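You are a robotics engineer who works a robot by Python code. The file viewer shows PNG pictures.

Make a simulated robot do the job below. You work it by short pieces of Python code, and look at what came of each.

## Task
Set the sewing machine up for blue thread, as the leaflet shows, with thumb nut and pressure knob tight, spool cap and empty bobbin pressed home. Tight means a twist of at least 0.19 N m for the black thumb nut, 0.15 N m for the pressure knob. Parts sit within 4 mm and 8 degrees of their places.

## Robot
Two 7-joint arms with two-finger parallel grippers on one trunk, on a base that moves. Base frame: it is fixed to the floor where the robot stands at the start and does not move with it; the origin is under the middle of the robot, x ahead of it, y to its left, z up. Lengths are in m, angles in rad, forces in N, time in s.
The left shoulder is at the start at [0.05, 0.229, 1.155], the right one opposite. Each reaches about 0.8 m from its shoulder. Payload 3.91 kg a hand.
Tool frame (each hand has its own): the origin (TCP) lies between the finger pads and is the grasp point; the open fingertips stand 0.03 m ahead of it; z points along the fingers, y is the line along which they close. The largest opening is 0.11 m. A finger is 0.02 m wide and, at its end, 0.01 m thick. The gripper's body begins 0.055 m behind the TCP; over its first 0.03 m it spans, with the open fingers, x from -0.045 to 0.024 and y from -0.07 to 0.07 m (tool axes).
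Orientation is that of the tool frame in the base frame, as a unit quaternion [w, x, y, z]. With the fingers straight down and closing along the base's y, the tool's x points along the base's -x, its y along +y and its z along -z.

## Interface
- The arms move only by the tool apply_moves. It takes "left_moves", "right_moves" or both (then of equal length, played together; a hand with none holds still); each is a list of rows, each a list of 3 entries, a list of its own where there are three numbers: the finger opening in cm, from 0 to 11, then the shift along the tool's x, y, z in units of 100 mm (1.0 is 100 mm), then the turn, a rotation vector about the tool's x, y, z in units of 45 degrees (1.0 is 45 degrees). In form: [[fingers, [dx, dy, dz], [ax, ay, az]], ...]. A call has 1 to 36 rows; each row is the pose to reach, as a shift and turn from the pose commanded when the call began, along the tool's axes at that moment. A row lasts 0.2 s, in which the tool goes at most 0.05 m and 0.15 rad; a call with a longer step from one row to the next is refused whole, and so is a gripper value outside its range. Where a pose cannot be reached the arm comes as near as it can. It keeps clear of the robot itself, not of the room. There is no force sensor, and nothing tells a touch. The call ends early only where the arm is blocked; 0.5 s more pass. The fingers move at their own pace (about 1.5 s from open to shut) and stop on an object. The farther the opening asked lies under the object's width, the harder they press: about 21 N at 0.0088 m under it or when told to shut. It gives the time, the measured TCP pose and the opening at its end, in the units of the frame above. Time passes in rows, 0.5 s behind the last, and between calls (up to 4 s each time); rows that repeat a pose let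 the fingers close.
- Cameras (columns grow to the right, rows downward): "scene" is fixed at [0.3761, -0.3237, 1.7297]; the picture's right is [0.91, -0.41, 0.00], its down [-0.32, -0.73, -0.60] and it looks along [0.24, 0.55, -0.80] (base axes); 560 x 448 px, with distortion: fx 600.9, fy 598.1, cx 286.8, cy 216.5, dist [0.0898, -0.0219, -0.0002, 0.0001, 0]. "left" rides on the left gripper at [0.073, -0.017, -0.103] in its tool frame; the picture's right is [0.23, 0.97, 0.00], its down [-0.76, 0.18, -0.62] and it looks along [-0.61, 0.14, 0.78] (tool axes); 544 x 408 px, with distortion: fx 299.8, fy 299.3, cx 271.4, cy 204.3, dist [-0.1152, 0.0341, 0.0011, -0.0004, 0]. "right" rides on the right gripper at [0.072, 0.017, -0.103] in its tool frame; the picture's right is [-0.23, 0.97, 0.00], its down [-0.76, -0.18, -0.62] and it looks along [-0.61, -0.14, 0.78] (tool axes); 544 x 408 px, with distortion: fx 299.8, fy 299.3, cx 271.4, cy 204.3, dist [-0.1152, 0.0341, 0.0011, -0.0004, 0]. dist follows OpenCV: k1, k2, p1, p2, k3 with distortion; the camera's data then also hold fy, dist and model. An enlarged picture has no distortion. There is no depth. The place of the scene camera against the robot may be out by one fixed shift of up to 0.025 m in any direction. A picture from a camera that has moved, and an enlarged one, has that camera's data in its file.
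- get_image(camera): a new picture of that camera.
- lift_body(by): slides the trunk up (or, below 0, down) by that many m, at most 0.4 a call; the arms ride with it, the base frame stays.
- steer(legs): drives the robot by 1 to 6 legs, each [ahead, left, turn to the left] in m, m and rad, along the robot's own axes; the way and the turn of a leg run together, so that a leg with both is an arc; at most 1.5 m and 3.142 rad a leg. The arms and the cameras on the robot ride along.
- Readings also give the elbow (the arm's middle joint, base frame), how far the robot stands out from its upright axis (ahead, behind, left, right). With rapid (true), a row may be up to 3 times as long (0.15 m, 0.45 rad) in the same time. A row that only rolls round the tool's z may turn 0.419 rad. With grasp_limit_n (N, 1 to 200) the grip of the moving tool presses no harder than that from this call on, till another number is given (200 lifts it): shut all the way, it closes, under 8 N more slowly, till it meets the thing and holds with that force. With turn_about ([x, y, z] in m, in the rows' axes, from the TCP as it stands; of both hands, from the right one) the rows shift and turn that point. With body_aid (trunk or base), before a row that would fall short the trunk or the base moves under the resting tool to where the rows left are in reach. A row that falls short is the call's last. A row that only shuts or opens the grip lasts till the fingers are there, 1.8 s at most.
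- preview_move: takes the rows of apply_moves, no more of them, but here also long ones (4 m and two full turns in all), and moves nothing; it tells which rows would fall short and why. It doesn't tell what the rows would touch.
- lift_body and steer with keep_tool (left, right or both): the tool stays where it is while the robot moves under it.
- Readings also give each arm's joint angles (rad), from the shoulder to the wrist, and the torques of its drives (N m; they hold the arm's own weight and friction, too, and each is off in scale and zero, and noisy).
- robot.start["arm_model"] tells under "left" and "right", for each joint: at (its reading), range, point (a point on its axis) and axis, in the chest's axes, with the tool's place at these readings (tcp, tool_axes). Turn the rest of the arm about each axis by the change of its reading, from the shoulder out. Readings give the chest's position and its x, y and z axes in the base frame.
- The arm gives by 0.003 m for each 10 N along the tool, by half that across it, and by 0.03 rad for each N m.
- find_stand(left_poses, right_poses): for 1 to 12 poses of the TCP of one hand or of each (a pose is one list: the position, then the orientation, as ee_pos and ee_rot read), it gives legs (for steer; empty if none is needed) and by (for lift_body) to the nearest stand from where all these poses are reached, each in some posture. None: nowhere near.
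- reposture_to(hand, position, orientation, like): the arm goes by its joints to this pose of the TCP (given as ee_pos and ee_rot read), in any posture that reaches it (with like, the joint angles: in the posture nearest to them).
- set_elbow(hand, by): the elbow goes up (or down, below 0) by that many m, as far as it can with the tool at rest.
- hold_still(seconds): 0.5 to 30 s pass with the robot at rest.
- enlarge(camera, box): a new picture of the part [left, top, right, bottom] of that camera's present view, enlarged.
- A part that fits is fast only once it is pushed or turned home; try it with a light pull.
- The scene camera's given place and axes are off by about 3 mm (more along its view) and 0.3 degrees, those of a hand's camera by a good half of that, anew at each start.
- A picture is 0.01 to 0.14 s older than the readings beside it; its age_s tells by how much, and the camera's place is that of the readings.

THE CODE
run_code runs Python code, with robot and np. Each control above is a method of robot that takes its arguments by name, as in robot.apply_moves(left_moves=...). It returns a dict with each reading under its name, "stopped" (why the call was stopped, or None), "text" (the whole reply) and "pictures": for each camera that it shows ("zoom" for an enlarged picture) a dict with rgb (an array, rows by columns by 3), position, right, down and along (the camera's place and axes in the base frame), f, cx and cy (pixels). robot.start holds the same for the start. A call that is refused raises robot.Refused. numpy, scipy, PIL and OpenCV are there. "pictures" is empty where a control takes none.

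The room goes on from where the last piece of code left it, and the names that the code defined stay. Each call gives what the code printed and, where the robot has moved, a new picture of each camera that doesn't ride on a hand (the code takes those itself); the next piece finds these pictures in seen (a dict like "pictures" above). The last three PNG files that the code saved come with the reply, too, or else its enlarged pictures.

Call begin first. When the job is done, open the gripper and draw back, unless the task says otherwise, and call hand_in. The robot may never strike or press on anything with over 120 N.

Request:
begin()

```text
The code runs in /workdir/runs/start0.
clock: 0.0
left_ee_pos: [0.4165, 0.2968, 1.2009]
left_ee_rot: [0.0, 0.001, 1.0, 0.0]
left_gripper_width: 0.11
left_joint angles: [-0.401, 2.353, 0.7, 1.658, 2.29, -1.635, 0.539]
left_joint torques: [9.38, 5.82, 4.8, -3.54, 0.0, -0.03, 0.02]
left_elbow: [0.1507, 0.4423, 1.358]
right_ee_pos: [0.3468, -0.0659, 1.1718]
right_ee_rot: [0.0, 0.0, 1.0, 0.001]
right_gripper_width: 0.1101
right_joint angles: [1.857, 0.431, -1.194, 1.861, -1.152, 1.95, -1.578]
right_joint torques: [9.94, -1.12, 5.51, -2.64, -0.2, -0.35, 0.03]
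right_elbow: [0.3261, -0.3428, 1.245]
trunk travel left (down, up): [-0.375, 0.128]
robot x, y, heading: [0.0011, 0.0014, 0.004]
stands out: [0.463, 0.295, 0.514, 0.406]
chest position: [0.0007, 0.0008, 1.1551]
chest axes: [[1.0, 0.0, 0.0], [0.0, 1.0, 0.0], [0.0, 0.0, 1.0]]
at 0 s; pictures: scene
```

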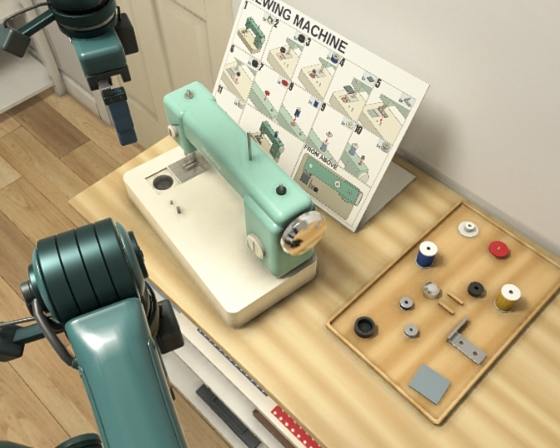

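```python
from PIL import Image
import json
print({k:v for k,v in robot.start.items() if k not in('pictures','text')})
def save(p,name):
    Image.fromarray(p['rgb']).save(name)
r=robot.enlarge(camera='scene',box=[210,0,440,235]); save(r['pictures']['zoom'],'a.png')
print(r['text'])
r=robot.enlarge(camera='scene',box=[320,190,560,430]); save(r['pictures']['zoom'],'b.png')
r=robot.enlarge(camera='scene',box=[110,70,340,330]); save(r['pictures']['zoom'],'c.png')
```

```text
{'stopped': None, 'clock': 0.0, 'left_ee_pos': [0.4165, 0.2968, 1.2009], 'left_ee_rot': [0.0, 0.001, 1.0, 0.0], 'left_gripper_width': 0.11, 'left_joint angles': [-0.401, 2.353, 0.7, 1.658, 2.29, -1.635, 0.539], 'left_joint torques': [9.38, 5.82, 4.8, -3.54, 0.0, -0.03, 0.02], 'left_elbow': [0.1507, 0.4423, 1.358], 'right_ee_pos': [0.3468, -0.0659, 1.1718], 'right_ee_rot': [0.0, 0.0, 1.0, 0.001], 'right_gripper_width': 0.1101, 'right_joint angles': [1.857, 0.431, -1.194, 1.861, -1.152, 1.95, -1.578], 'right_joint torques': [9.94, -1.12, 5.51, -2.64, -0.2, -0.35, 0.03], 'right_elbow': [0.3261, -0.3428, 1.245], 'trunk travel left (down, up)': [-0.375, 0.128], 'robot x, y, heading': [0.0011, 0.0014, 0.004], 'stands out': [0.463, 0.295, 0.514, 0.406], 'chest position': [0.0007, 0.0008, 1.1551], 'chest axes': [[1.0, 0.0, 0.0], [0.0, 1.0, 0.0], [0.0, 0.0, 1.0]], 'arm_model': {'left': {'at': [-0.4016, 2.35323, 0.69935, 1.65876, 2.28917, -1.63468, 0.54018], 'range': [[-1.15192, 2.96706], [-0.40143, 2.56563], [-2.56563, 2.56563], [0.03491, 2.51327], [-2.86234, 2.86234], [-2.00713, 2.00713], [-3.00197, 3.00197]], 'point': [[0.05, 0.1646, 0.0], [0.05, 0.229, 0.0], [0.0756, 0.295, 0.0603], [0.1531, 0.4398, 0.2036], [0.2422, 0.4037, 0.2228], [0.4167, 0.2988, 0.2358], [0.4167, 0.2988, 0.1808]], 'axis': [[0.0, -1.0, 0.0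], [0.9204, 0.0, -0.391], [-0.2756, -0.7093, -0.6488], [0.3803, 0.5394, -0.7512], [-0.8552, 0.5144, -0.0636], [-0.5154, -0.8569, -0.0002], [0.0001, -0.0004, 1.0]], 'slides': [False, False, False, False, False, False, False], 'tcp': [0.4167, 0.2989, 0.0458], 'tool_axes': [[-1.0, 0.0014, 0.0001], [0.0014, 1.0, 0.0004], [-0.0001, 0.0004, -1.0]]}, 'right': {'at': [1.85633, 0.43075, -1.19346, 1.86139, -1.15227, 1.94901, -1.57848], 'range': [[-1.15192, 2.96706], [-0.40143, 2.56563], [-2.56563, 2.56563], [0.03491, 2.51327], [-2.86234, 2.86234], [-2.00713, 2.00713], [-3.00197, 3.00197]], 'point': [[0.05, -0.1646, 0.0], [0.05, -0.229, 0.0], [0.1311, -0.2678, 0.0238], [0.3257, -0.3415, 0.0886], [0.3446, -0.2555, 0.1317], [0.3462, -0.066, 0.2072], [0.3462, -0.066, 0.1522]], 'axis': [[0.0, -1.0, 0.0], [0.2816, 0.0, -0.9595], [0.8719, -0.4175, 0.2559], [-0.4094, -0.3348, 0.8487], [0.0076, 0.9289, 0.3702], [-1.0, 0.0083, -0.0002], [0.0002, 0.0009, -1.0]], 'slides': [False, False, False, False, False, False, False], 'tcp': [0.3462, -0.0658, 0.0172], 'tool_axes': [[-1.0, 0.0007, -0.0002], [0.0007, 1.0, 0.0009], [0.0002, 0.0009, -1.0]]}}}
1.91 times; it has an f, cx and cy of its own
at 0 s; pictures: a.png, b.png, c.png
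```

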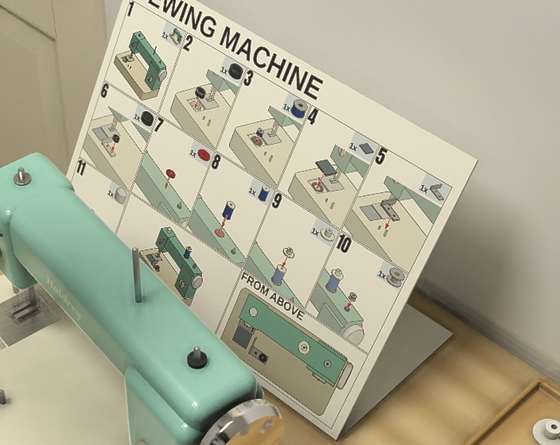

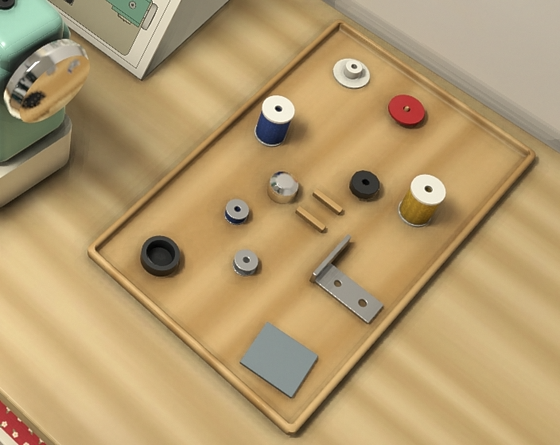

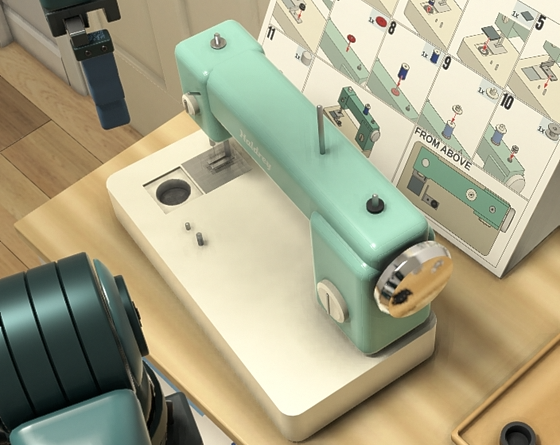

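```python
def zoom(cam,box,name=None):
    r=robot.enlarge(camera=cam,box=box); p=r['pictures']['zoom']
    if name: save(p,name)
    return p
ps=[]
boxes=[[228,0,318,72],[290,35,380,107],[345,65,435,137],[215,45,305,117],[265,75,355,147],[315,105,405,177],[205,85,295,157],[290,140,380,230]]
ims=[zoom('scene',b)['rgb'] for b in boxes]
print([i.shape for i in ims])
Image.fromarray(np.vstack([np.hstack(ims[0:2]),np.hstack(ims[2:4])])).save('a.png')
Image.fromarray(np.vstack([np.hstack(ims[4:6]),np.hstack([ims[6],np.pad(ims[7],((0,0),(0,ims[6].shape[1]-ims[7].shape[1]),(0,0)))])])).save('b.png')
L=robot.get_image(camera='left')['pictures']['left'];R=robot.get_image(camera='right')['pictures']['right']
Image.fromarray(np.hstack([L['rgb'],R['rgb']])).save('c.png')
print({k:v for k,v in L.items() if k!='rgb'})
print({k:v for k,v in seen['scene'].items() if k!='rgb'})
```

```text
[(445, 560, 3), (445, 560, 3), (445, 560, 3), (445, 560, 3), (445, 560, 3), (445, 560, 3), (445, 560, 3), (445, 560, 3)]
{'position': array([0.3434, 0.2817, 1.3043]), 'right': array([-2.248e-01,  9.744e-01,  5.000e-04]), 'down': array([0.7628, 0.1757, 0.6223]), 'along': array([ 0.6063,  0.1403, -0.7828]), 'f': 299.8, 'cx': 271.4, 'cy': 204.3, 'fy': 299.3, 'dist': array([-0.1152,  0.0341,  0.0011, -0.0004,  0.    ]), 'model': 'radial', 'age_s': 0.036}
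{'position': array([ 0.3761, -0.3237,  1.7297]), 'right': array([ 0.9138, -0.4062,  0.    ]), 'down': array([-0.3242, -0.7293, -0.6025]), 'along': array([ 0.2447,  0.5506, -0.7981]), 'f': 600.9, 'cx': 286.8, 'cy': 216.5, 'fy': 598.1, 'dist': array([ 0.0898, -0.0219, -0.0002,  0.0001,  0.    ]), 'model': 'radial', 'age_s': 0.085}
at 0 s; pictures: a.png, b.png, c.png
```

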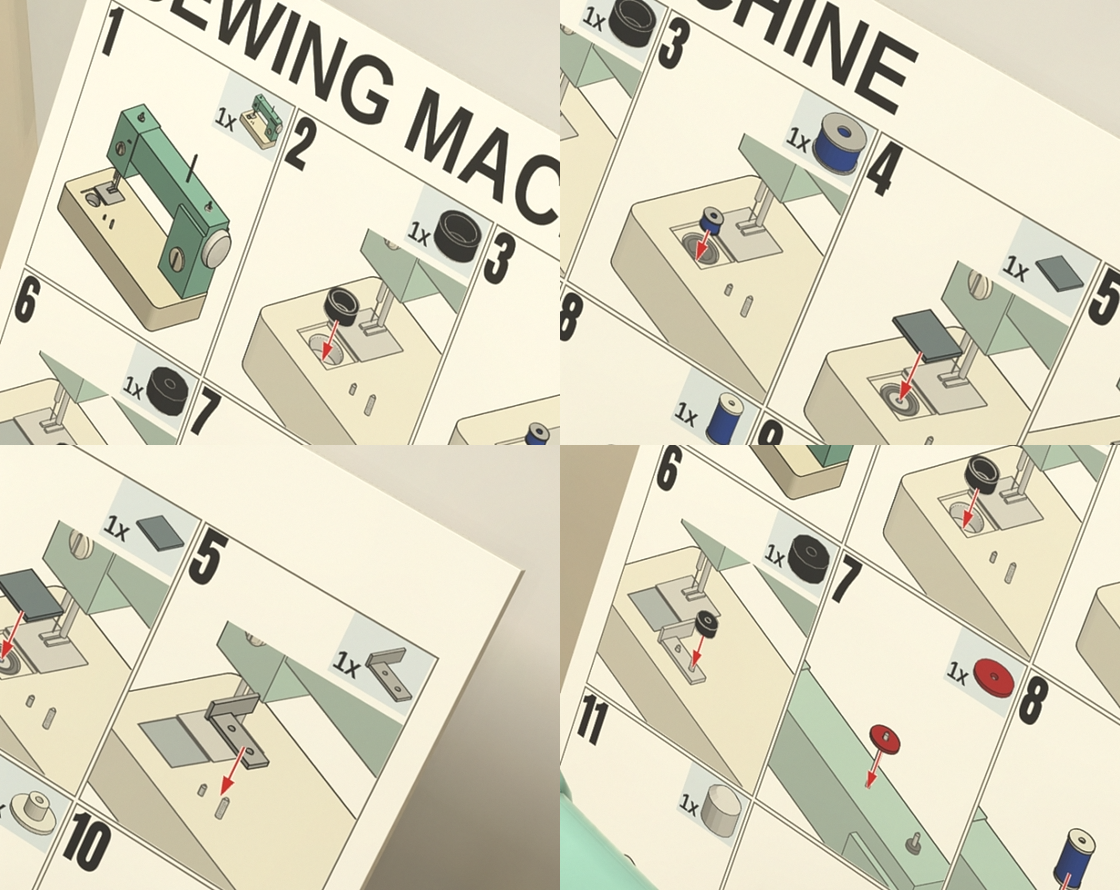

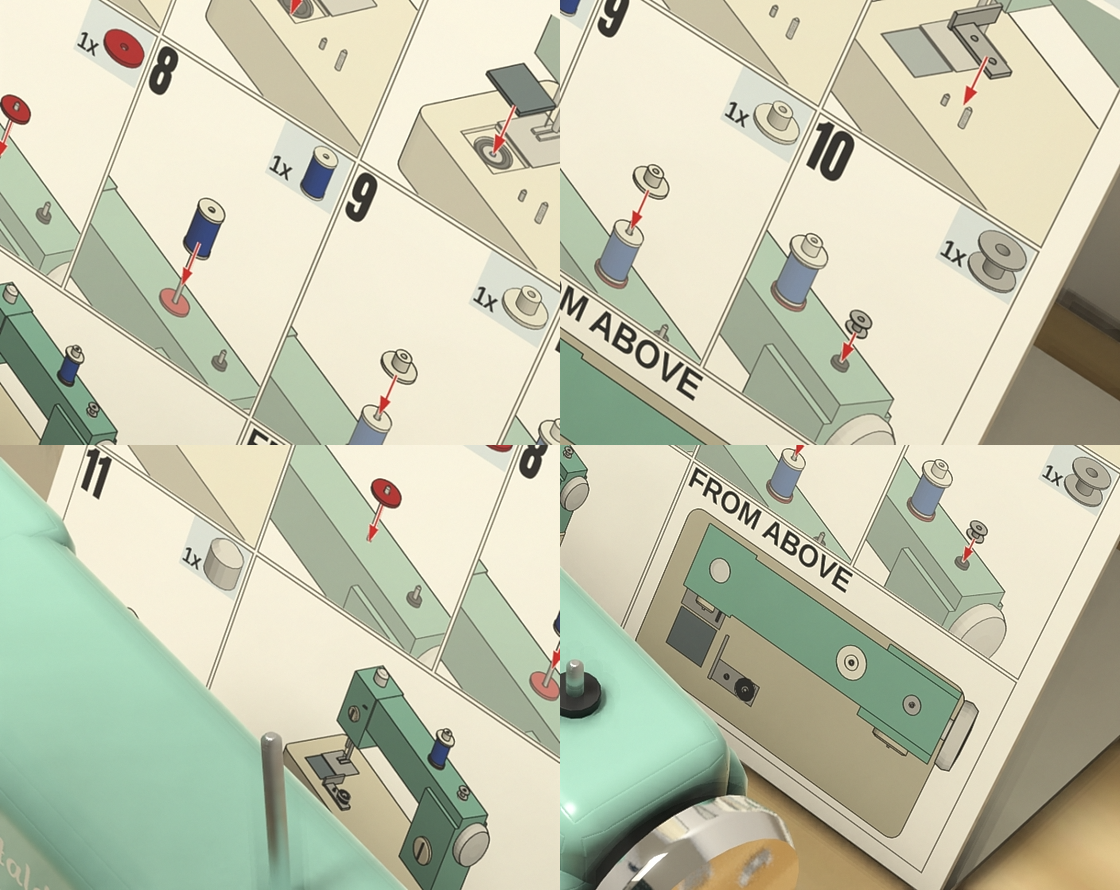

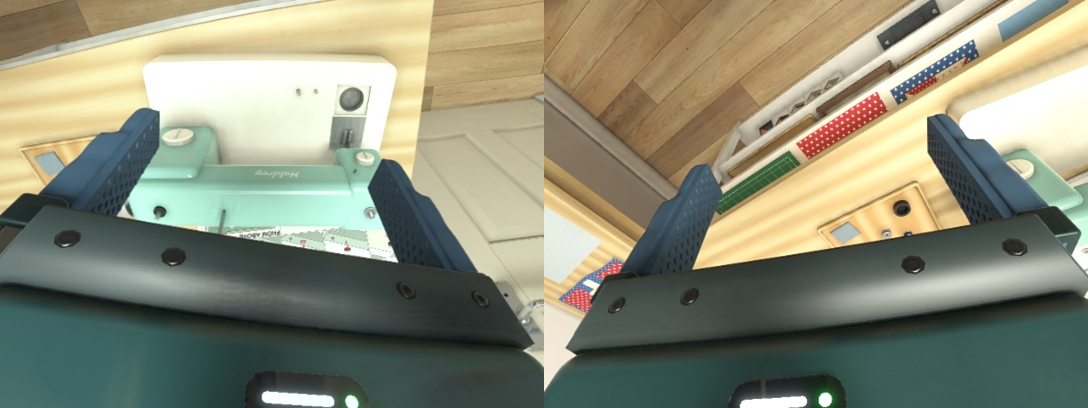

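```python
import cv2
from scipy.spatial.transform import Rotation as Rot
np.set_printoptions(precision=4,suppress=True,linewidth=150)
def ray(p,uv):
    u,v=uv; fy=p.get('fy',p['f'])
    if 'dist' in p and p['dist'] is not None and np.any(p['dist']):
        K=np.array([[p['f'],0,p['cx']],[0,fy,p['cy']],[0,0,1.]])
        x,y=cv2.undistortPointsIter(np.array([[[u,v]]],float),K,np.array(p['dist'],float),None,None,(3,50,1e-9))[0,0]
    else: x,y=(u-p['cx'])/p['f'],(v-p['cy'])/fy
    d=np.array(p['along'])+x*np.array(p['right'])+y*np.array(p['down'])
    return np.array(p['position'],float),d/np.linalg.norm(d)
def proj(p,X):
    X=np.atleast_2d(X)-p['position']; z=X@p['along']; x=X@p['right']/z; y=X@p['down']/z
    if 'dist' in p and p['dist'] is not None:
        k1,k2,p1,p2,k3=p['dist']; r2=x*x+y*y; s=1+k1*r2+k2*r2*r2+k3*r2**3
        x,y=x*s+2*p1*x*y+p2*(r2+2*x*x), y*s+p1*(r2+2*y*y)+2*p2*x*y
    return np.stack([p['f']*x+p['cx'],p.get('fy',p['f'])*y+p['cy']],1).squeeze()
def onz(p,uv,z):
    o,d=ray(p,uv); return o+d*(z-o[2])/d[2]
def tri(*obs):
    A=np.zeros((3,3));b=np.zeros(3);rs=[ray(p,uv) for p,uv in obs]
    for o,d in rs:
        M=np.eye(3)-np.outer(d,d);A+=M;b+=M@o
    X=np.linalg.solve(A,b)
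    return X,np.array([np.linalg.norm(np.cross(X-o,d)) for o,d in rs])
S=robot.get_image(camera='scene')['pictures']['scene']; S0=S;L0=L;R0=R
for n,a,b in [('well',(163,182),(351,98)),('winder',(281,189),(159,212)),('stud',(189,94),(371,212)),('pin1',(171,203),(316,92)),('pin2',(179,211),(299,92)),('cover',(430,384),(50,163))]:
    print(n,tri((S,a),(L,b)))
print(tri((S,(430,384)),(R,(844-544,232))),tri((S,(366,326)),(R,(901-544,208))))
z=zoom('left',[270,50,400,180],'a.png');print({k:v for k,v in z.items() if k!='rgb'})
```

```text
well (array([0.458 , 0.4257, 0.8816]), array([0.0025, 0.0025]))
winder (array([0.5986, 0.2032, 1.0349]), array([0.0041, 0.0041]))
stud (array([0.5384, 0.4494, 1.0407]), array([0.0055, 0.0055]))
pin1 (array([0.4589, 0.3729, 0.8826]), array([0.0002, 0.0002]))
pin2 (array([0.4656, 0.35  , 0.8817]), array([0.0006, 0.0006]))
cover (array([ 0.7249, -0.0845,  0.8115]), array([0.0034, 0.0034]))
(array([ 0.7257, -0.0869,  0.8114]), array([0.0044, 0.0044])) (array([0.6803, 0.037 , 0.8183]), array([0.005, 0.005]))
{'position': array([0.3434, 0.2817, 1.3043]), 'right': array([-0.2248,  0.9744,  0.0005]), 'down': array([0.7628, 0.1757, 0.6223]), 'along': array([ 0.6063,  0.1403, -0.7828]), 'f': 886.4, 'cx': 73.7, 'cy': 481.7, 'age_s': 0.036}
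at 0 s; pictures: a.png
```

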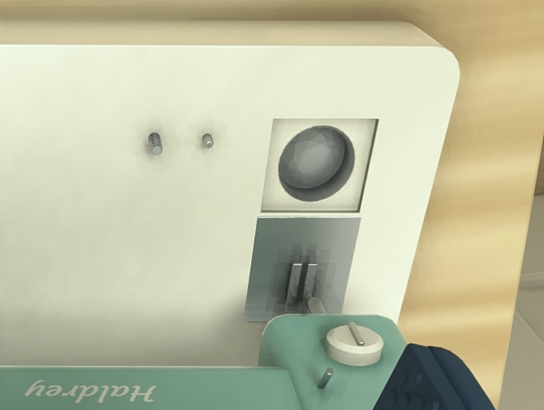

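```python
for n,uv,z in [('tab corner',(68,200),0.8),('tab edge',(190,322),.8),('tab edge2',(335,446),.8),('tab left back',(170,138),.8),('tray1',(327,325),.81),('tray2',(437,421),.81),('tray3',(463,202),.81),('tray4',(559,262),.81),
  ('case',(366,325),.82),('bluebob',(406,301),.82),('emptybob',(411,329),.82),('knob',(431,288),.82),('nut',(476,288),.82),('spoolblue',(428,247),.85),('cap',(468,227),.82),('felt',(499,248),.81),('guide',(466,348),.81),('cover',(430,384),.81),
  ('leaf top r',(430,84),1.1),('leaf bot r',(355,232),.8),('leaf back r',(415,177),.8),('wall',(480,187),.8)]:
    print(n,onz(S,uv,z))
zoom('right',[100,0,544,300],'a.png');zoom('scene',[120,250,380,448],'b.png');zoom('left',[100,0,544,300],'c.png');
```

```text
tab corner [0.2863 0.5288 0.8   ]
tab edge [0.4186 0.1779 0.8   ]
tab edge2 [ 0.552  -0.1044  0.8   ]
tab left back [0.5186 0.6125 0.8   ]
tray1 [0.6266 0.0734 0.81  ]
tray2 [ 0.7073 -0.1355  0.81  ]
tray3 [0.9846 0.2044 0.81  ]
tray4 [1.0603 0.0201 0.81  ]
case [0.6831 0.043  0.82  ]
bluebob [0.7671 0.0554 0.82  ]
emptybob [0.7474 0.0069 0.82  ]
knob [0.8197 0.0603 0.82  ]
nut [0.8901 0.0295 0.82  ]
spoolblue [0.8452 0.1207 0.85  ]
cap [0.9526 0.1447 0.82  ]
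felt [0.9826 0.0873 0.81  ]
guide [ 0.8152 -0.0541  0.81  ]
cover [ 0.729  -0.0826  0.81  ]
leaf top r [0.8789 0.2577 1.1   ]
leaf bot r [0.7644 0.2312 0.8   ]
leaf back r [0.9401 0.3042 0.8   ]
wall [1.0433 0.2288 0.8   ]
at 0 s; pictures: a.png, b.png, c.png
```

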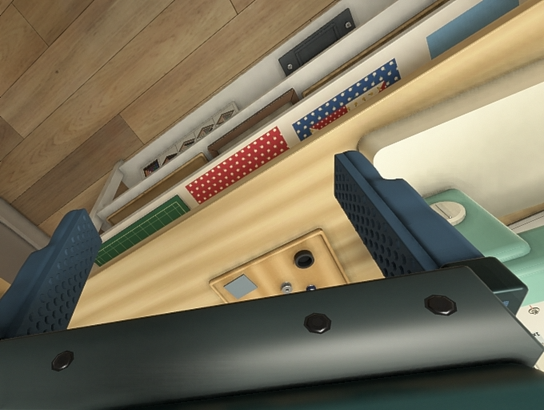

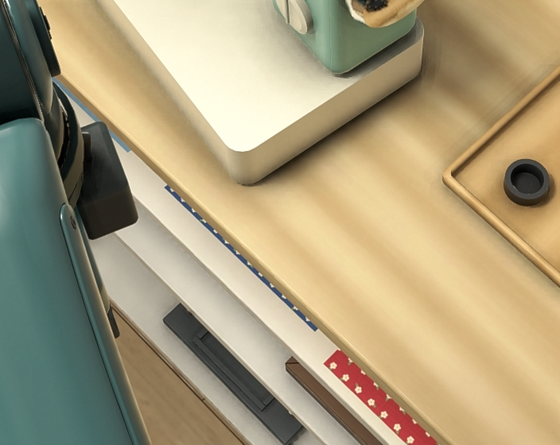

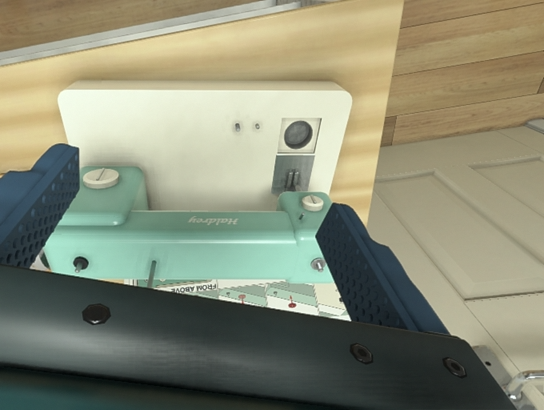

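```python
def q2R(q): return Rot.from_quat([q[1],q[2],q[3],q[0]]).as_matrix()
def R2q(R):
    q=Rot.from_matrix(R).as_quat(); return [float(q[3]),float(q[0]),float(q[1]),float(q[2])]
def Rz(a): return Rot.from_euler('z',a,degrees=True).as_matrix()
def Ry(a): return Rot.from_euler('y',a,degrees=True).as_matrix()
def Rx(a): return Rot.from_euler('x',a,degrees=True).as_matrix()
DOWN=np.diag([-1.,1,-1])
def ori(yaw,lean=0,roll=0):
    # fingers down, leaned so that they point towards heading yaw
    return Rz(yaw)@Ry(-lean)@DOWN@Rz(roll)
print(ori(0,30)[:,2])
def pose(p,R): return [float(x) for x in p]+R2q(R)
tests={'felt v':[pose([.983,.087,.835],ori(22,0))],'felt 30':[pose([.97,.083,.83],ori(22,30))],'felt 45':[pose([.965,.08,.83],ori(22,45))],
'nut v':[pose([.89,.03,.835],ori(22,0))],'knob v':[pose([.82,.06,.835],ori(22,0))],
'case+well':[pose([.683,.043,.835],ori(22,25)),pose([.458,.426,.9],ori(14,25))],
'felt+pin':[pose([.97,.083,.83],ori(22,35)),pose([.57,.27,1.12],ori(14,35))]}
for k,v in tests.items():
    for h in('right','left'):
        try:
            r=robot.find_stand(**{h+'_poses':v}); print(k,h,r['text'])
        except Exception as e: print(k,h,e)
```

```text
[ 0.5    0.    -0.866]
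felt v right legs: [[0.225, -0.15, 0.0], [0.0, 0.0, 1.571]]
by: -0.1
felt v left legs: [[0.225, -0.15, 0.0], [0.0, 0.0, -1.047]]
by: -0.1
felt 30 right legs: [[0.225, -0.15, 0.0], [0.0, 0.0, 1.571]]
by: 0.0
felt 30 left legs: [[0.225, -0.15, 0.0], [0.0, 0.0, -0.524]]
by: -0.1
felt 45 right legs: [[0.15, 0.0, 0.0], [0.0, 0.0, 1.047]]
by: -0.1
felt 45 left legs: [[0.225, -0.15, 0.0], [0.0, 0.0, -0.524]]
by: -0.1
nut v right legs: [[0.225, -0.15, 0.0], [0.0, 0.0, 1.571]]
by: 0.0
nut v left legs: [[0.225, -0.15, 0.0], [0.0, 0.0, -1.047]]
by: 0.0
knob v right legs: [[0.15, 0.0, 0.0], [0.0, 0.0, 1.047]]
by: 0.0
knob v left legs: [[0.225, -0.15, 0.0], [0.0, 0.0, -0.262]]
by: -0.1
case+well right legs: [[0.075, 0.225, 0.0]]
by: -0.1
case+well left legs: [[0.15, 0.0, 0.0]]
by: 0.0
felt+pin right legs: [[0.15, 0.0, 0.0], [0.0, 0.0, 1.047]]
by: -0.1
felt+pin left legs: [[0.225, -0.15, 0.0], [0.0, 0.0, -0.524]]
by: -0.1
at 0 s; pictures: scene
```

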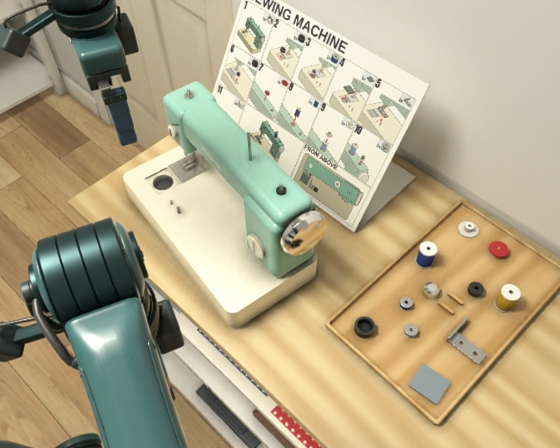

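```python
ST={'r':robot.start}
CMD={}; GR={'left':11.0,'right':11.0}
def upd(r):
    if r.get('left_ee_pos') is not None: ST['r']=r
    return r
def meas(h):
    r=ST['r']; return np.array(r[h+'_ee_pos'],float),q2R(r[h+'_ee_rot'])
def sync():
    for h in('left','right'): CMD[h]=meas(h)
sync()
def rows_for(h,wps,step=0.03,astep=0.12,start=None):
    p0,R0=start or CMD[h]; rows=[]; pp,RR=p0,R0; g=GR[h]
    for w in wps:
        p,R=np.array(w[0],float),w[1]; g2=w[2] if len(w)>2 and w[2] is not None else g
        rv=Rot.from_matrix(RR.T@R).as_rotvec()
        n=max(1,int(np.ceil(max(np.linalg.norm(p-pp)/step,np.linalg.norm(rv)/astep)-1e-9)))
        for i in range(1,n+1):
            s=i/n; pi=pp+(p-pp)*s; Ri=RR@Rot.from_rotvec(rv*s).as_matrix()
            rows.append((pi,Ri,g2))
        pp,RR,g=p,R,g2
    return rows
def enc(rows,p0,R0):
    return [[float(g),[float(x) for x in R0.T@(p-p0)*10],[float(x) for x in Rot.from_matrix(R0.T@R).as_rotvec()/(np.pi/4)]] for p,R,g in rows]
def play(h,rows,quiet=False,**kw):
    r=None
    while rows:
        ch=[]; p0,R0=CMD[h]
        for w in rows[:36]:
            if np.linalg.norm(Rot.from_matrix(R0.T@w[1]).as_rotvec())>2.9: break
            ch.append(w)
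        rows=rows[len(ch):]
        r=upd(robot.apply_moves(**{h+'_moves':enc(ch,p0,R0)},**kw))
        CMD[h]=(ch[-1][0].copy(),ch[-1][1].copy()); GR[h]=ch[-1][2]
        if r['stopped']:
            print('STOPPED',r['stopped']); print(r['text']); CMD[h]=meas(h); raise RuntimeError('stopped')
    if not quiet: rep(h)
    return r
def rep(h):
    p,R=meas(h); r=ST['r']
    print(h,'t=%.1f'%r['clock'],'pos',p,'err mm',((p-CMD[h][0])*1000).round(1),'rot err deg',np.degrees(Rot.from_matrix(R@CMD[h][1].T).as_rotvec()).round(2),'w',r[h+'_gripper_width'],'elbow',r[h+'_elbow'])
def go(h,p=None,R=None,g=None,step=0.03,astep=0.12,**kw):
    p=CMD[h][0] if p is None else p; R=CMD[h][1] if R is None else R
    return play(h,rows_for(h,[(p,R,g)],step,astep),**kw)
def path(h,wps,step=0.03,astep=0.12,**kw): return play(h,rows_for(h,wps,step,astep),**kw)
def by(h,d,**kw): return go(h,CMD[h][0]+np.array(d,float),**kw)
def prev(h,wps):
    r=robot.preview_move(**{h+'_moves':enc([(np.array(w[0],float),w[1],GR[h]) for w in wps],*CMD[h])}); print(r['text']); return r
def img(cam,name=None):
    r=robot.get_image(camera=cam); p=r['pictures'][cam]
    if name: save(p,name)
    return p
AM=robot.start['arm_model']
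def fk(h,q,full=False):
    m=AM[h]; R=np.eye(3); t=np.zeros(3); pts=[];axs=[]
    for i in range(7):
        a=np.array(m['axis'][i]); a=a/np.linalg.norm(a); c=np.array(m['point'][i])
        pts.append(R@c+t); axs.append(R@a)
        Ri=Rot.from_rotvec(a*(q[i]-m['at'][i])).as_matrix()
        t=t+R@(c-Ri@c); R=R@Ri
    p=R@np.array(m['tcp'])+t; Rt=R@np.array(m['tool_axes']).T
    return (p,Rt,np.array(pts),np.array(axs)) if full else (p,Rt)
print(fk('right',robot.start['right_joint angles']))
zoom('scene',[0,0,170,150],'a.png');zoom('scene',[90,75,165,150],'b.png');zoom('left',[330,140,430,240],'c.png');
r=robot.get_image(camera='left');print(r.keys())
```

```text
(array([ 0.3463, -0.0661,  0.0173]), array([[-1.    ,  0.0018,  0.0003],
       [ 0.0018,  1.    , -0.0003],
       [-0.0003, -0.0003, -1.    ]]))
dict_keys(['stopped', 'text', 'taken', 'pictures'])
at 0 s; pictures: a.png, b.png, c.png
```

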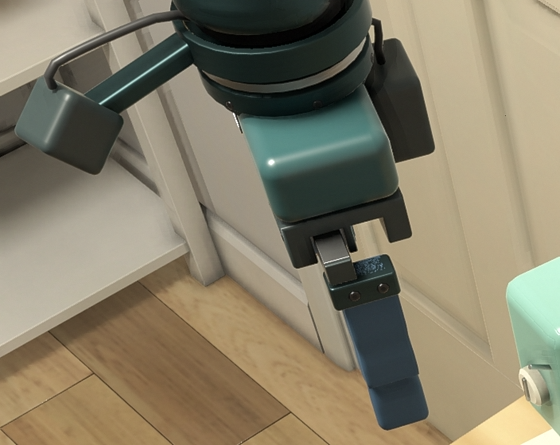

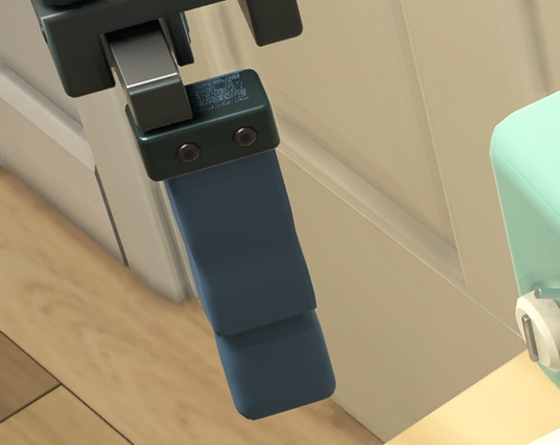

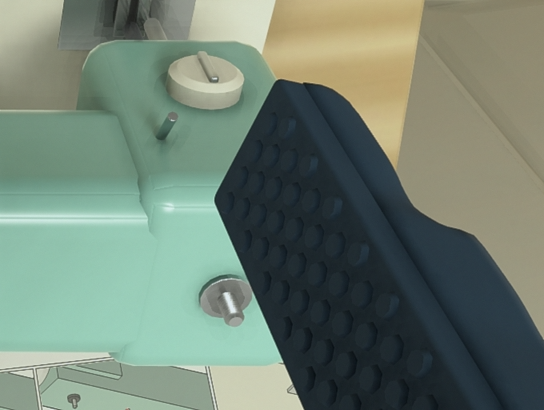

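```python
from scipy.optimize import least_squares
def ik(h,p,R,q0,margin=0.05,wq=0.0):
    rg=np.array(AM[h]['range']); q=np.clip(np.array(q0,float),rg[:,0]+margin,rg[:,1]-margin)
    for it in range(80):
        pp,RR,pts,axs=fk(h,q,True)
        e=np.r_[p-pp,0.3*Rot.from_matrix(R@RR.T).as_rotvec()]
        if np.linalg.norm(e)<2e-4: break
        J=np.vstack([np.cross(axs,pp-pts).T,0.3*axs.T])
        for k in range(3):
            dq=J.T@np.linalg.solve(J@J.T+4e-4*np.eye(6),e)
            bad=((q+dq<rg[:,0]+margin)&(q<=rg[:,0]+margin+1e-6))|((q+dq>rg[:,1]-margin)&(q>=rg[:,1]-margin-1e-6))
            if not bad.any(): break
            J[:,bad]=0
        dq*=min(1,0.4/max(1e-9,np.abs(dq).max()))
        q=np.clip(q+dq,rg[:,0]+margin,rg[:,1]-margin)
    return q,np.linalg.norm(e)
def toChest(p,R,st):
    x,y,hd,z=st; Rb=Rz(hd); return Rb.T@(np.array(p)-[x,y,z]),Rb.T@R
nrm=np.array([.922,.387]);tng=np.array([-.387,.922])
T={'case':([.683,.043,.835],ori(14,20)),'well':([.45,.424,.905],ori(14,20)),'cover':([.72,-.085,.835],ori(14,15)),'nut':([.89,.03,.835],ori(14,15)),'stud':([.465,.35,.91],ori(14,0)),'stud+':([.465,.35,.91],ori(44,0)),'stud-':([.465,.35,.91],ori(-16,0)),
'felt':([.975,.087,.835],ori(14,20)),'cap':([.945,.145,.84],ori(14,20)),'pin':([.575,.28,1.13],ori(14,20)),'knob':([.538,.449,1.07],ori(14,0)),'knob+':([.538,.449,1.07],ori(90,0)),'knob-':([.538,.449,1.07],ori(-60,0))}
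for h,hds,vs in(('right',(50,70,90),(-.25,-.15)),('left',(-10,-30,-50),(-.2,-.1))):
  for hd in hds:
    for v in vs:
        xy=nrm*(0.468-0.325)+tng*v; st=(xy[0],xy[1],hd,1.03)
        out=[]
        for k,(p,R) in T.items():
            q,e=ik(h,*toChest(p,R,st),AM[h]['at'])
            rg=np.array(AM[h]['range']); m=np.minimum(q-rg[:,0],rg[:,1]-q)
            out.append('%s:%s'%(k,'%.1f(j%d)'%(m.min(),m.argmin()+1) if e<1e-3 else 'X%.0f'%(e*1000)))
        print(h,hd,v,xy.round(3),' '.join(out))
```

```text
right 50 -0.25 [ 0.229 -0.175] case:0.4(j6) well:X107 cover:0.3(j4) nut:0.5(j6) stud:X36 stud+:X36 stud-:X36 felt:0.6(j4) cap:0.3(j4) pin:X9 knob:X142 knob+:X149 knob-:X142
right 50 -0.15 [ 0.19  -0.083] case:0.3(j4) well:X15 cover:0.2(j4) nut:0.6(j6) stud:0.3(j6) stud+:0.3(j6) stud-:0.3(j2) felt:0.5(j7) cap:0.6(j7) pin:0.1(j6) knob:X82 knob+:X92 knob-:X82
right 70 -0.25 [ 0.229 -0.175] case:0.2(j4) well:X9 cover:X2 nut:0.6(j6) stud:0.3(j6) stud+:0.3(j6) stud-:0.3(j6) felt:0.7(j6) cap:0.6(j6) pin:0.1(j6) knob:X76 knob+:X84 knob-:X76
right 70 -0.15 [ 0.19  -0.083] case:0.1(j4) well:0.2(j6) cover:0.1(j4) nut:0.7(j6) stud:0.3(j6) stud+:0.2(j6) stud-:0.3(j6) felt:0.6(j7) cap:0.7(j6) pin:0.1(j6) knob:X7 knob+:X27 knob-:X7
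right 90 -0.25 [ 0.229 -0.175] case:X15 well:0.2(j6) cover:X30 nut:0.5(j2) stud:0.3(j6) stud+:0.2(j6) stud-:0.3(j6) felt:0.7(j6) cap:0.7(j6) pin:0.1(j6) knob:X12 knob+:X24 knob-:X11
right 90 -0.15 [ 0.19  -0.083] case:X26 well:0.1(j6) cover:X53 nut:0.3(j2) stud:0.3(j6) stud+:0.2(j6) stud-:0.3(j6) felt:0.5(j7) cap:0.6(j6) pin:X1 knob:0.1(j6) knob+:0.1(j6) knob-:0.1(j6)
left -10 -0.2 [ 0.209 -0.129] case:0.0(j2) well:0.1(j6) cover:X42 nut:X53 stud:X28 stud+:X28 stud-:X28 felt:X86 cap:X44 pin:0.1(j6) knob:0.1(j6) knob+:0.1(j6) knob-:0.1(j6)
left -10 -0.1 [ 0.171 -0.037] case:X16 well:0.1(j6) cover:X124 nut:X127 stud:0.1(j1) stud+:0.1(j1) stud-:0.1(j1) felt:X151 cap:X103 pin:0.3(j6) knob:0.1(j6) knob+:0.1(j6) knob-:0.1(j6)
left -30 -0.2 [ 0.209 -0.129] case:0.1(j4) well:0.1(j1) cover:0.1(j2) nut:0.3(j1) stud:X64 stud+:X64 stud-:X64 felt:0.1(j1) cap:0.3(j1) pin:0.1(j6) knob:0.1(j6) knob+:0.1(j6) knob-:0.1(j6)
left -30 -0.1 [ 0.171 -0.037] case:0.2(j2) well:0.1(j6) cover:0.0(j2) nut:0.1(j2) stud:X58 stud+:X58 stud-:X58 felt:X25 cap:0.1(j1) pin:0.1(j6) knob:0.1(j2) knob+:0.1(j6) knob-:0.1(j6)
left -50 -0.2 [ 0.209 -0.129] case:X27 well:X1 cover:0.1(j4) nut:0.2(j6) stud:X68 stud+:X68 stud-:X68 felt:0.4(j6) cap:0.3(j6) pin:X121 knob:X54 knob+:X54 knob-:X54
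left -50 -0.1 [ 0.171 -0.037] case:0.1(j4) well:0.1(j1) cover:0.4(j2) nut:0.7(j1) stud:X67 stud+:X67 stud-:X67 felt:0.5(j1) cap:0.4(j6) pin:X63 knob:X103 knob+:X103 knob-:X103
at 0 s; pictures: none, as the robot has not moved
```

```python
V={}
def snap(h,key,name=None):
    p=img(h,name); p=dict(p); p['tp'],p['tR']=meas(h); p['cmd']=CMD[h]; V[key]=p; return p
go('left',[0.46,0.33,1.22],ori(14,35)); snap('left','l1')
go('left',[0.42,0.42,1.15],ori(14,10)); snap('left','l2')
go('left',[0.50,0.22,1.22],ori(14,10)); snap('left','l3')
def mosaic(ims,name,n=2):
    ims=[i['rgb'] if isinstance(i,dict) else i for i in ims]
    H=max(i.shape[0] for i in ims);W=max(i.shape[1] for i in ims)
    ims=[np.pad(i,((0,H-i.shape[0]),(0,W-i.shape[1]),(0,0))) for i in ims]
    while len(ims)%n: ims.append(np.zeros_like(ims[0]))
    Image.fromarray(np.vstack([np.hstack(ims[i:i+n]) for i in range(0,len(ims),n)])).save(name)
for k,n in zip(['l1','l2','l3'],'abc'): save(V[k],n+'.png')
print(ST['r']['text'])
```

```text
left t=1.6 pos [0.4596 0.3314 1.2192] err mm [-0.4  1.4 -0.8] rot err deg [-0.21  0.04  0.02] w 0.11 elbow [0.1042, 0.4676, 1.3444]
left t=3.1 pos [0.4196 0.4229 1.1497] err mm [-0.4  2.9 -0.3] rot err deg [-0.05 -0.06 -0.17] w 0.11 elbow [0.0995, 0.5015, 1.2997]
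left t=5.1 pos [0.499  0.2201 1.2187] err mm [-1.   0.1 -1.3] rot err deg [ 0.16  0.08 -0.15] w 0.11 elbow [0.2307, 0.3881, 1.3498]
clock: 5.1
left_ee_pos: [0.499, 0.2201, 1.2187]
left_ee_rot: [0.086, -0.12, 0.989, 0.012]
left_gripper_width: 0.11
left_joint angles: [-0.707, 2.543, 1.059, 1.429, 2.1, -1.613, 0.925]
left_joint torques: [12.65, 2.46, 4.73, -3.08, -0.14, 0.17, -0.02]
left_elbow: [0.2307, 0.3881, 1.3498]
right_ee_pos: [0.3469, -0.0659, 1.1717]
right_ee_rot: [0.0, 0.0, 1.0, 0.0]
right_gripper_width: 0.1101
right_joint angles: [1.857, 0.431, -1.194, 1.861, -1.152, 1.95, -1.578]
right_joint torques: [10.03, -0.79, 6.09, -2.88, -0.07, -0.3, -0.05]
right_elbow: [0.3274, -0.3429, 1.2433]
left joints allow a turn about the tool's z of: [4.014, -2.094]
trunk travel left (down, up): [-0.375, 0.128]
robot x, y, heading: [0.0011, 0.0014, 0.004]
stands out: [0.536, 0.295, 0.463, 0.406]
chest position: [0.0007, 0.0008, 1.155]
chest axes: [[1.0, 0.0, 0.0], [0.0, 1.0, 0.0], [0.0, 0.0, 1.0]]
at 5 s; pictures: scene, a.png, b.png, c.png
```

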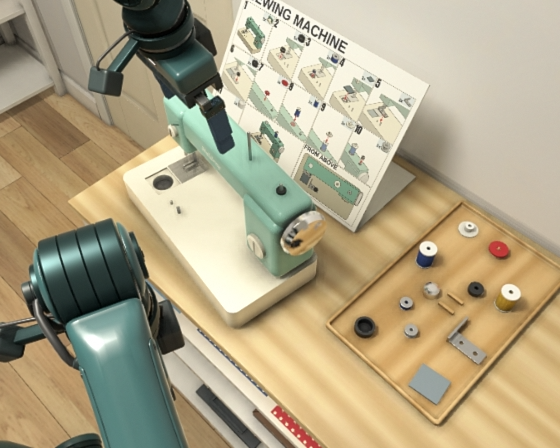

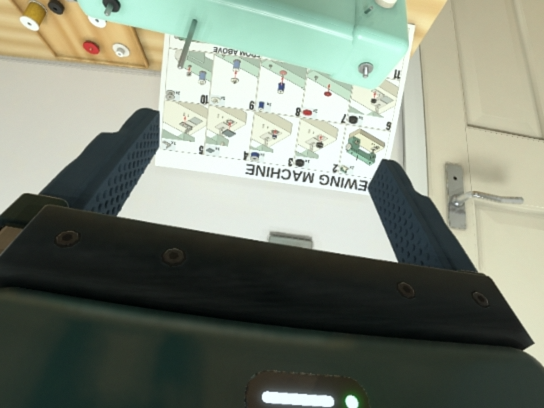

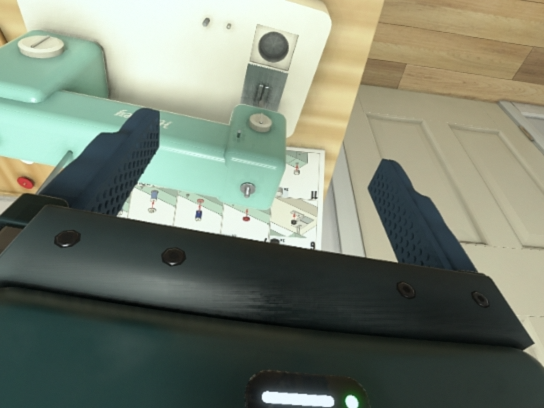

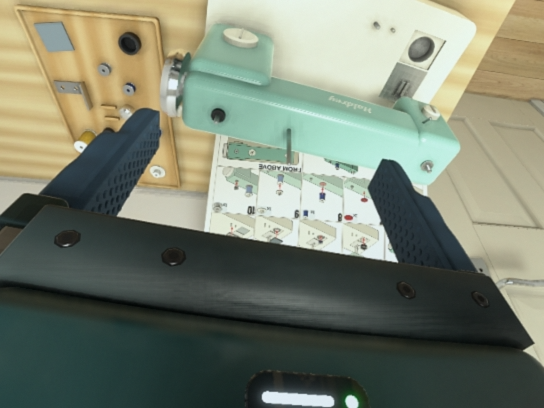

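```python
z1=zoom('left',[330,130,450,220]);z2=zoom('left',[215,125,335,215])
mosaic([z1['rgb'][::-1,::-1],z2['rgb'][::-1,::-1]],'a.png')
for k in('l1','l2','l3'):
    p=V[k]; print(p['tR'].T@(p['position']-p['tp']),p['tR'].T@p['along'],p['tR'].T@p['right'])
for i in range(3):
    upd(robot.hold_still(seconds=0.5)); rep('left'); print(img('left')['position'])
go('left',[0.53,0.43,1.22],ori(14,0)); snap('left','l4','b.png')
z1=zoom('left',[150,100,400,250]); Image.fromarray(z1['rgb'][::-1,::-1]).save('c.png')
```

```text
[ 0.0721 -0.0175 -0.104 ] [-0.6078  0.1391  0.7818] [0.224  0.9746 0.0008]
[ 0.0725 -0.0167 -0.1033] [-0.6049  0.141   0.7837] [ 0.2272  0.9739 -0.    ]
[ 0.072  -0.016  -0.1031] [-0.6054  0.1435  0.7829] [ 0.2286  0.9736 -0.0017]
left t=5.6 pos [0.4988 0.2206 1.2185] err mm [-1.2  0.6 -1.5] rot err deg [ 0.07 -0.05 -0.27] w 0.11 elbow [0.2301, 0.3876, 1.3487]
[0.4158 0.1839 1.3082]
left t=6.1 pos [0.4989 0.2204 1.2186] err mm [-1.1  0.4 -1.4] rot err deg [ 0.07 -0.05 -0.27] w 0.11 elbow [0.2301, 0.3876, 1.3487]
[0.4159 0.1838 1.3082]
left t=6.6 pos [0.4989 0.2204 1.2185] err mm [-1.1  0.4 -1.5] rot err deg [ 0.19 -0.03 -0.26] w 0.11 elbow [0.2301, 0.3876, 1.3487]
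[0.4159 0.1837 1.3082]
left t=8.6 pos [0.5313 0.4309 1.2219] err mm [1.3 0.9 1.9] rot err deg [-0.04  0.34 -0.11] w 0.11 elbow [0.2503, 0.4054, 1.3107]
at 9 s; pictures: scene, a.png, b.png, c.png
```

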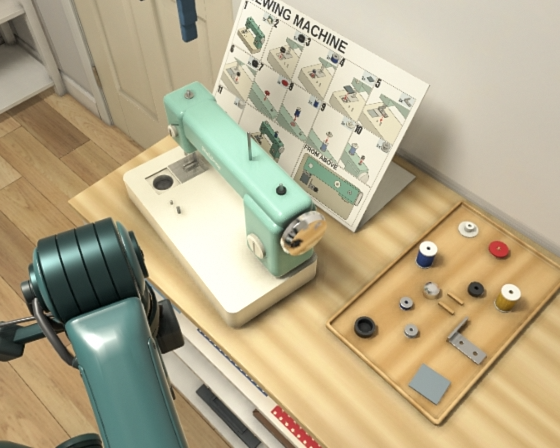

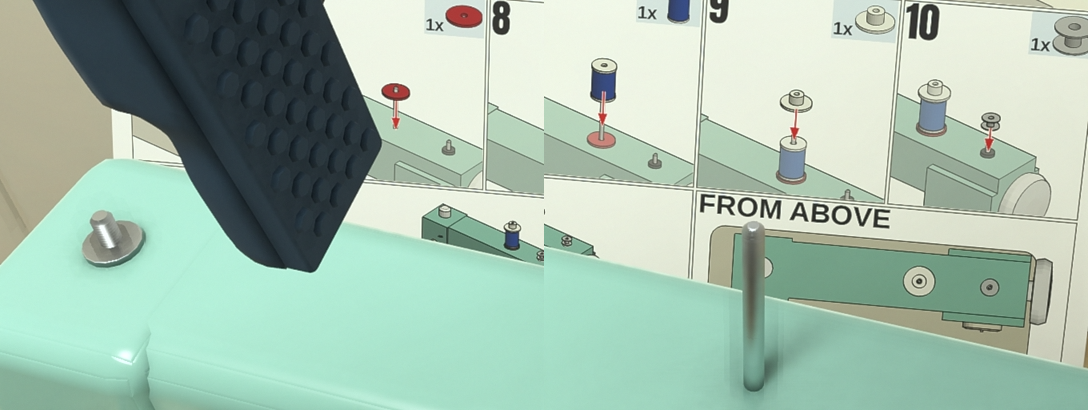

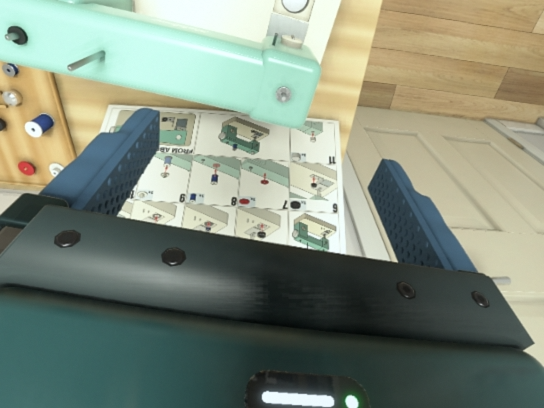

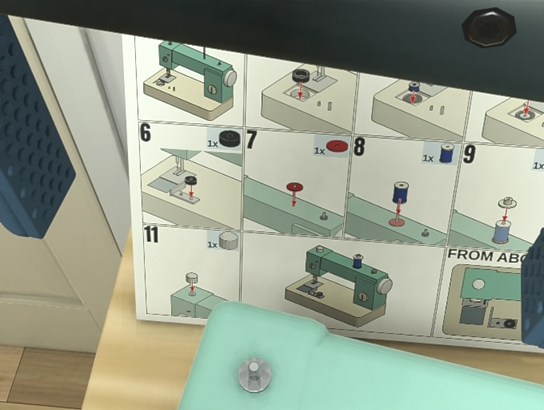

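```python
zs=[zoom('left',b)['rgb'][::-1,::-1] for b in ([145,100,225,160],[205,100,285,160],[270,110,350,170],[275,155,355,215])]
mosaic(zs,'a.png')
go('left',[0.44,0.40,1.20],ori(14,0))
go('left',[0.39,0.385,1.02],ori(14,5)); upd(robot.hold_still(seconds=0.5)); snap('left','l5','b.png')
```

```text
left t=9.8 pos [0.4415 0.4026 1.1999] err mm [ 1.5  2.6 -0.1] rot err deg [0.21 0.14 0.01] w 0.11 elbow [0.162, 0.479, 1.3001]
left t=11.5 pos [0.3883 0.3867 1.0181] err mm [-1.7  1.7 -1.9] rot err deg [ 0.2  -0.05  0.03] w 0.11 elbow [0.1085, 0.5291, 1.2084]
at 12 s; pictures: scene, a.png, b.png
```

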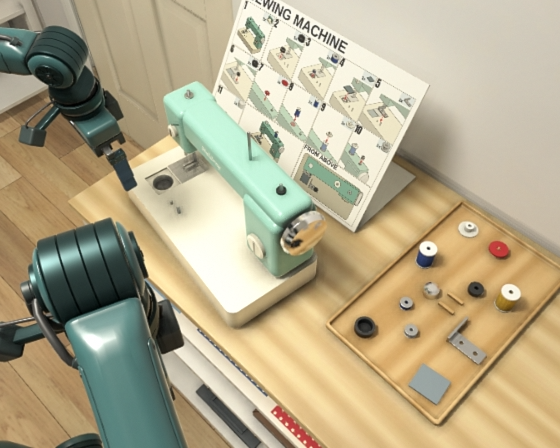

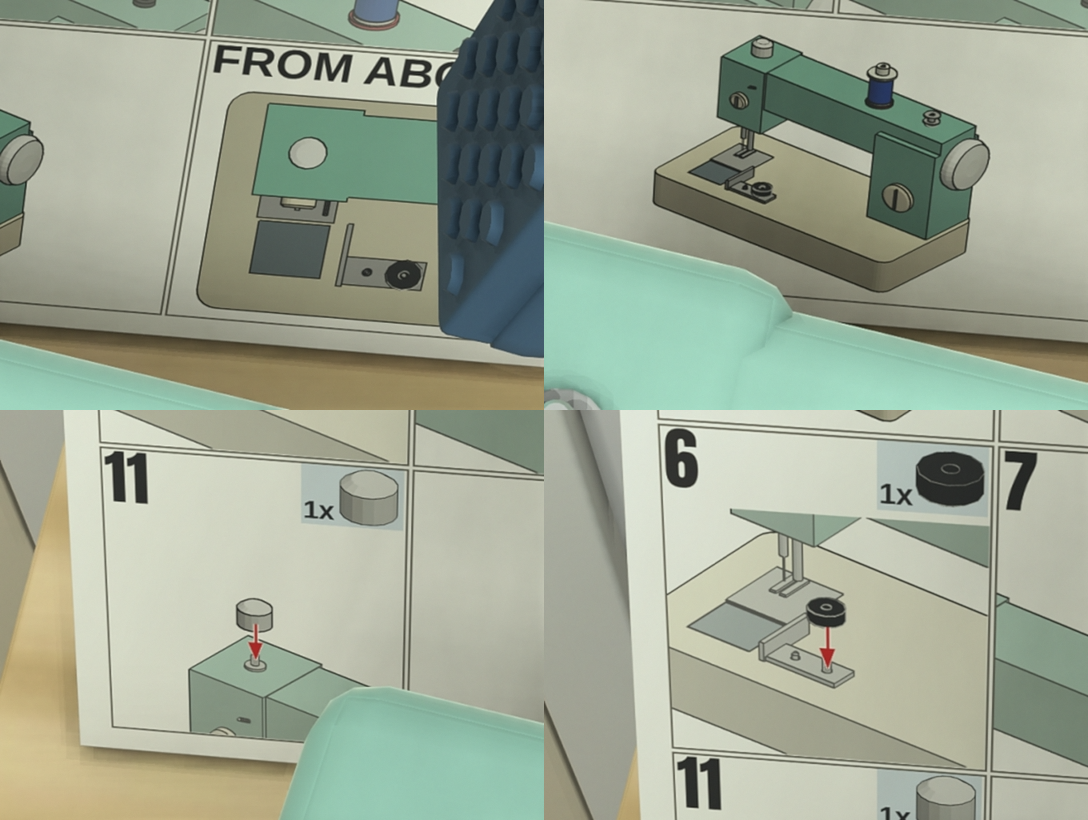

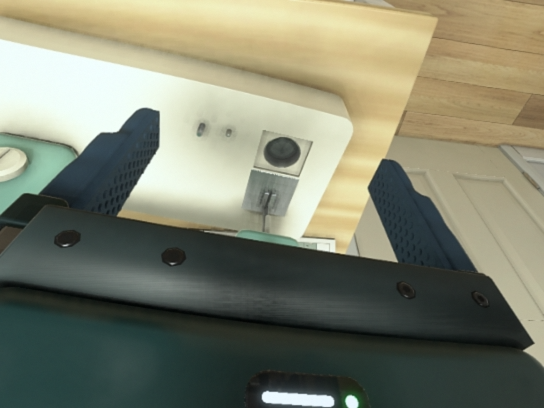

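```python
def zat(h,X,half,key=None,name=None):
    # enlarged picture round world point X; half = half width in px of the plain picture
    p=img(h); uv=proj(p,np.array(X,float)); H,W=p['rgb'].shape[:2]; hy=half*H/W
    cx=np.clip(uv[0],half,W-half); cy=np.clip(uv[1],hy,H-hy)
    z=dict(zoom(h,[int(round(cx-half)),int(round(cy-hy)),int(round(cx+half)),int(round(cy+hy))]))
    if h!='scene': z['cmd']=CMD[h]; z['tp'],z['tR']=meas(h)
    if key: V[key]=z
    if name: save(z,name)
    return z
def settle(s=0.5): return upd(robot.hold_still(seconds=s))
Xb=[0.475,0.40,0.875]
zat('left',Xb,70,'b1')
for k,(p,R) in {'b2':([0.42,0.42,0.98],ori(14,5)),'b3':([0.41,0.34,0.98],ori(44,10)),'b4':([0.40,0.45,0.97],ori(-16,15)),'b5':([0.39,0.385,0.93],ori(14,25))}.items():
    go('left',p,R,step=0.02); settle(); rep('left'); zat('left',Xb,85,k)
mosaic([V[k] for k in('b1','b2','b3','b4')],'a.png'); save(V['b5'],'b.png')
```

```text
left t=13.3 pos [0.4194 0.42   0.9792] err mm [-0.6  0.  -0.8] rot err deg [ 0.18  0.17 -0.2 ] w 0.11 elbow [0.1286, 0.5259, 1.2079]
left t=13.8 pos [0.4192 0.42   0.9796] err mm [-0.8  0.  -0.4] rot err deg [ 0.2   0.06 -0.2 ] w 0.11 elbow [0.1286, 0.5259, 1.2079]
left t=15.2 pos [0.4102 0.3425 0.9802] err mm [0.2 2.5 0.2] rot err deg [ 0.26  0.08 -0.01] w 0.11 elbow [0.1625, 0.5059, 1.2421]
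left t=15.7 pos [0.4104 0.3424 0.9801] err mm [0.4 2.4 0.1] rot err deg [ 0.01  0.11 -0.13] w 0.11 elbow [0.1625, 0.5059, 1.2421]
left t=17.9 pos [0.3999 0.4509 0.9703] err mm [-0.1  0.9  0.3] rot err deg [ 0.13 -0.1  -0.09] w 0.11 elbow [0.0604, 0.5375, 1.1488]
left t=18.4 pos [0.3998 0.4509 0.9701] err mm [-0.2  0.9  0.1] rot err deg [ 0.15  0.01 -0.09] w 0.11 elbow [0.0604, 0.5375, 1.1488]
left t=19.7 pos [0.3906 0.3876 0.9293] err mm [ 0.6  2.6 -0.7] rot err deg [ 0.3  -0.23  0.19] w 0.11 elbow [0.0703, 0.5384, 1.1533]
left t=20.2 pos [0.3906 0.3878 0.9296] err mm [ 0.6  2.8 -0.4] rot err deg [ 0.2  -0.11  0.04] w 0.11 elbow [0.0703, 0.5384, 1.1533]
at 20 s; pictures: scene, a.png, b.png
```

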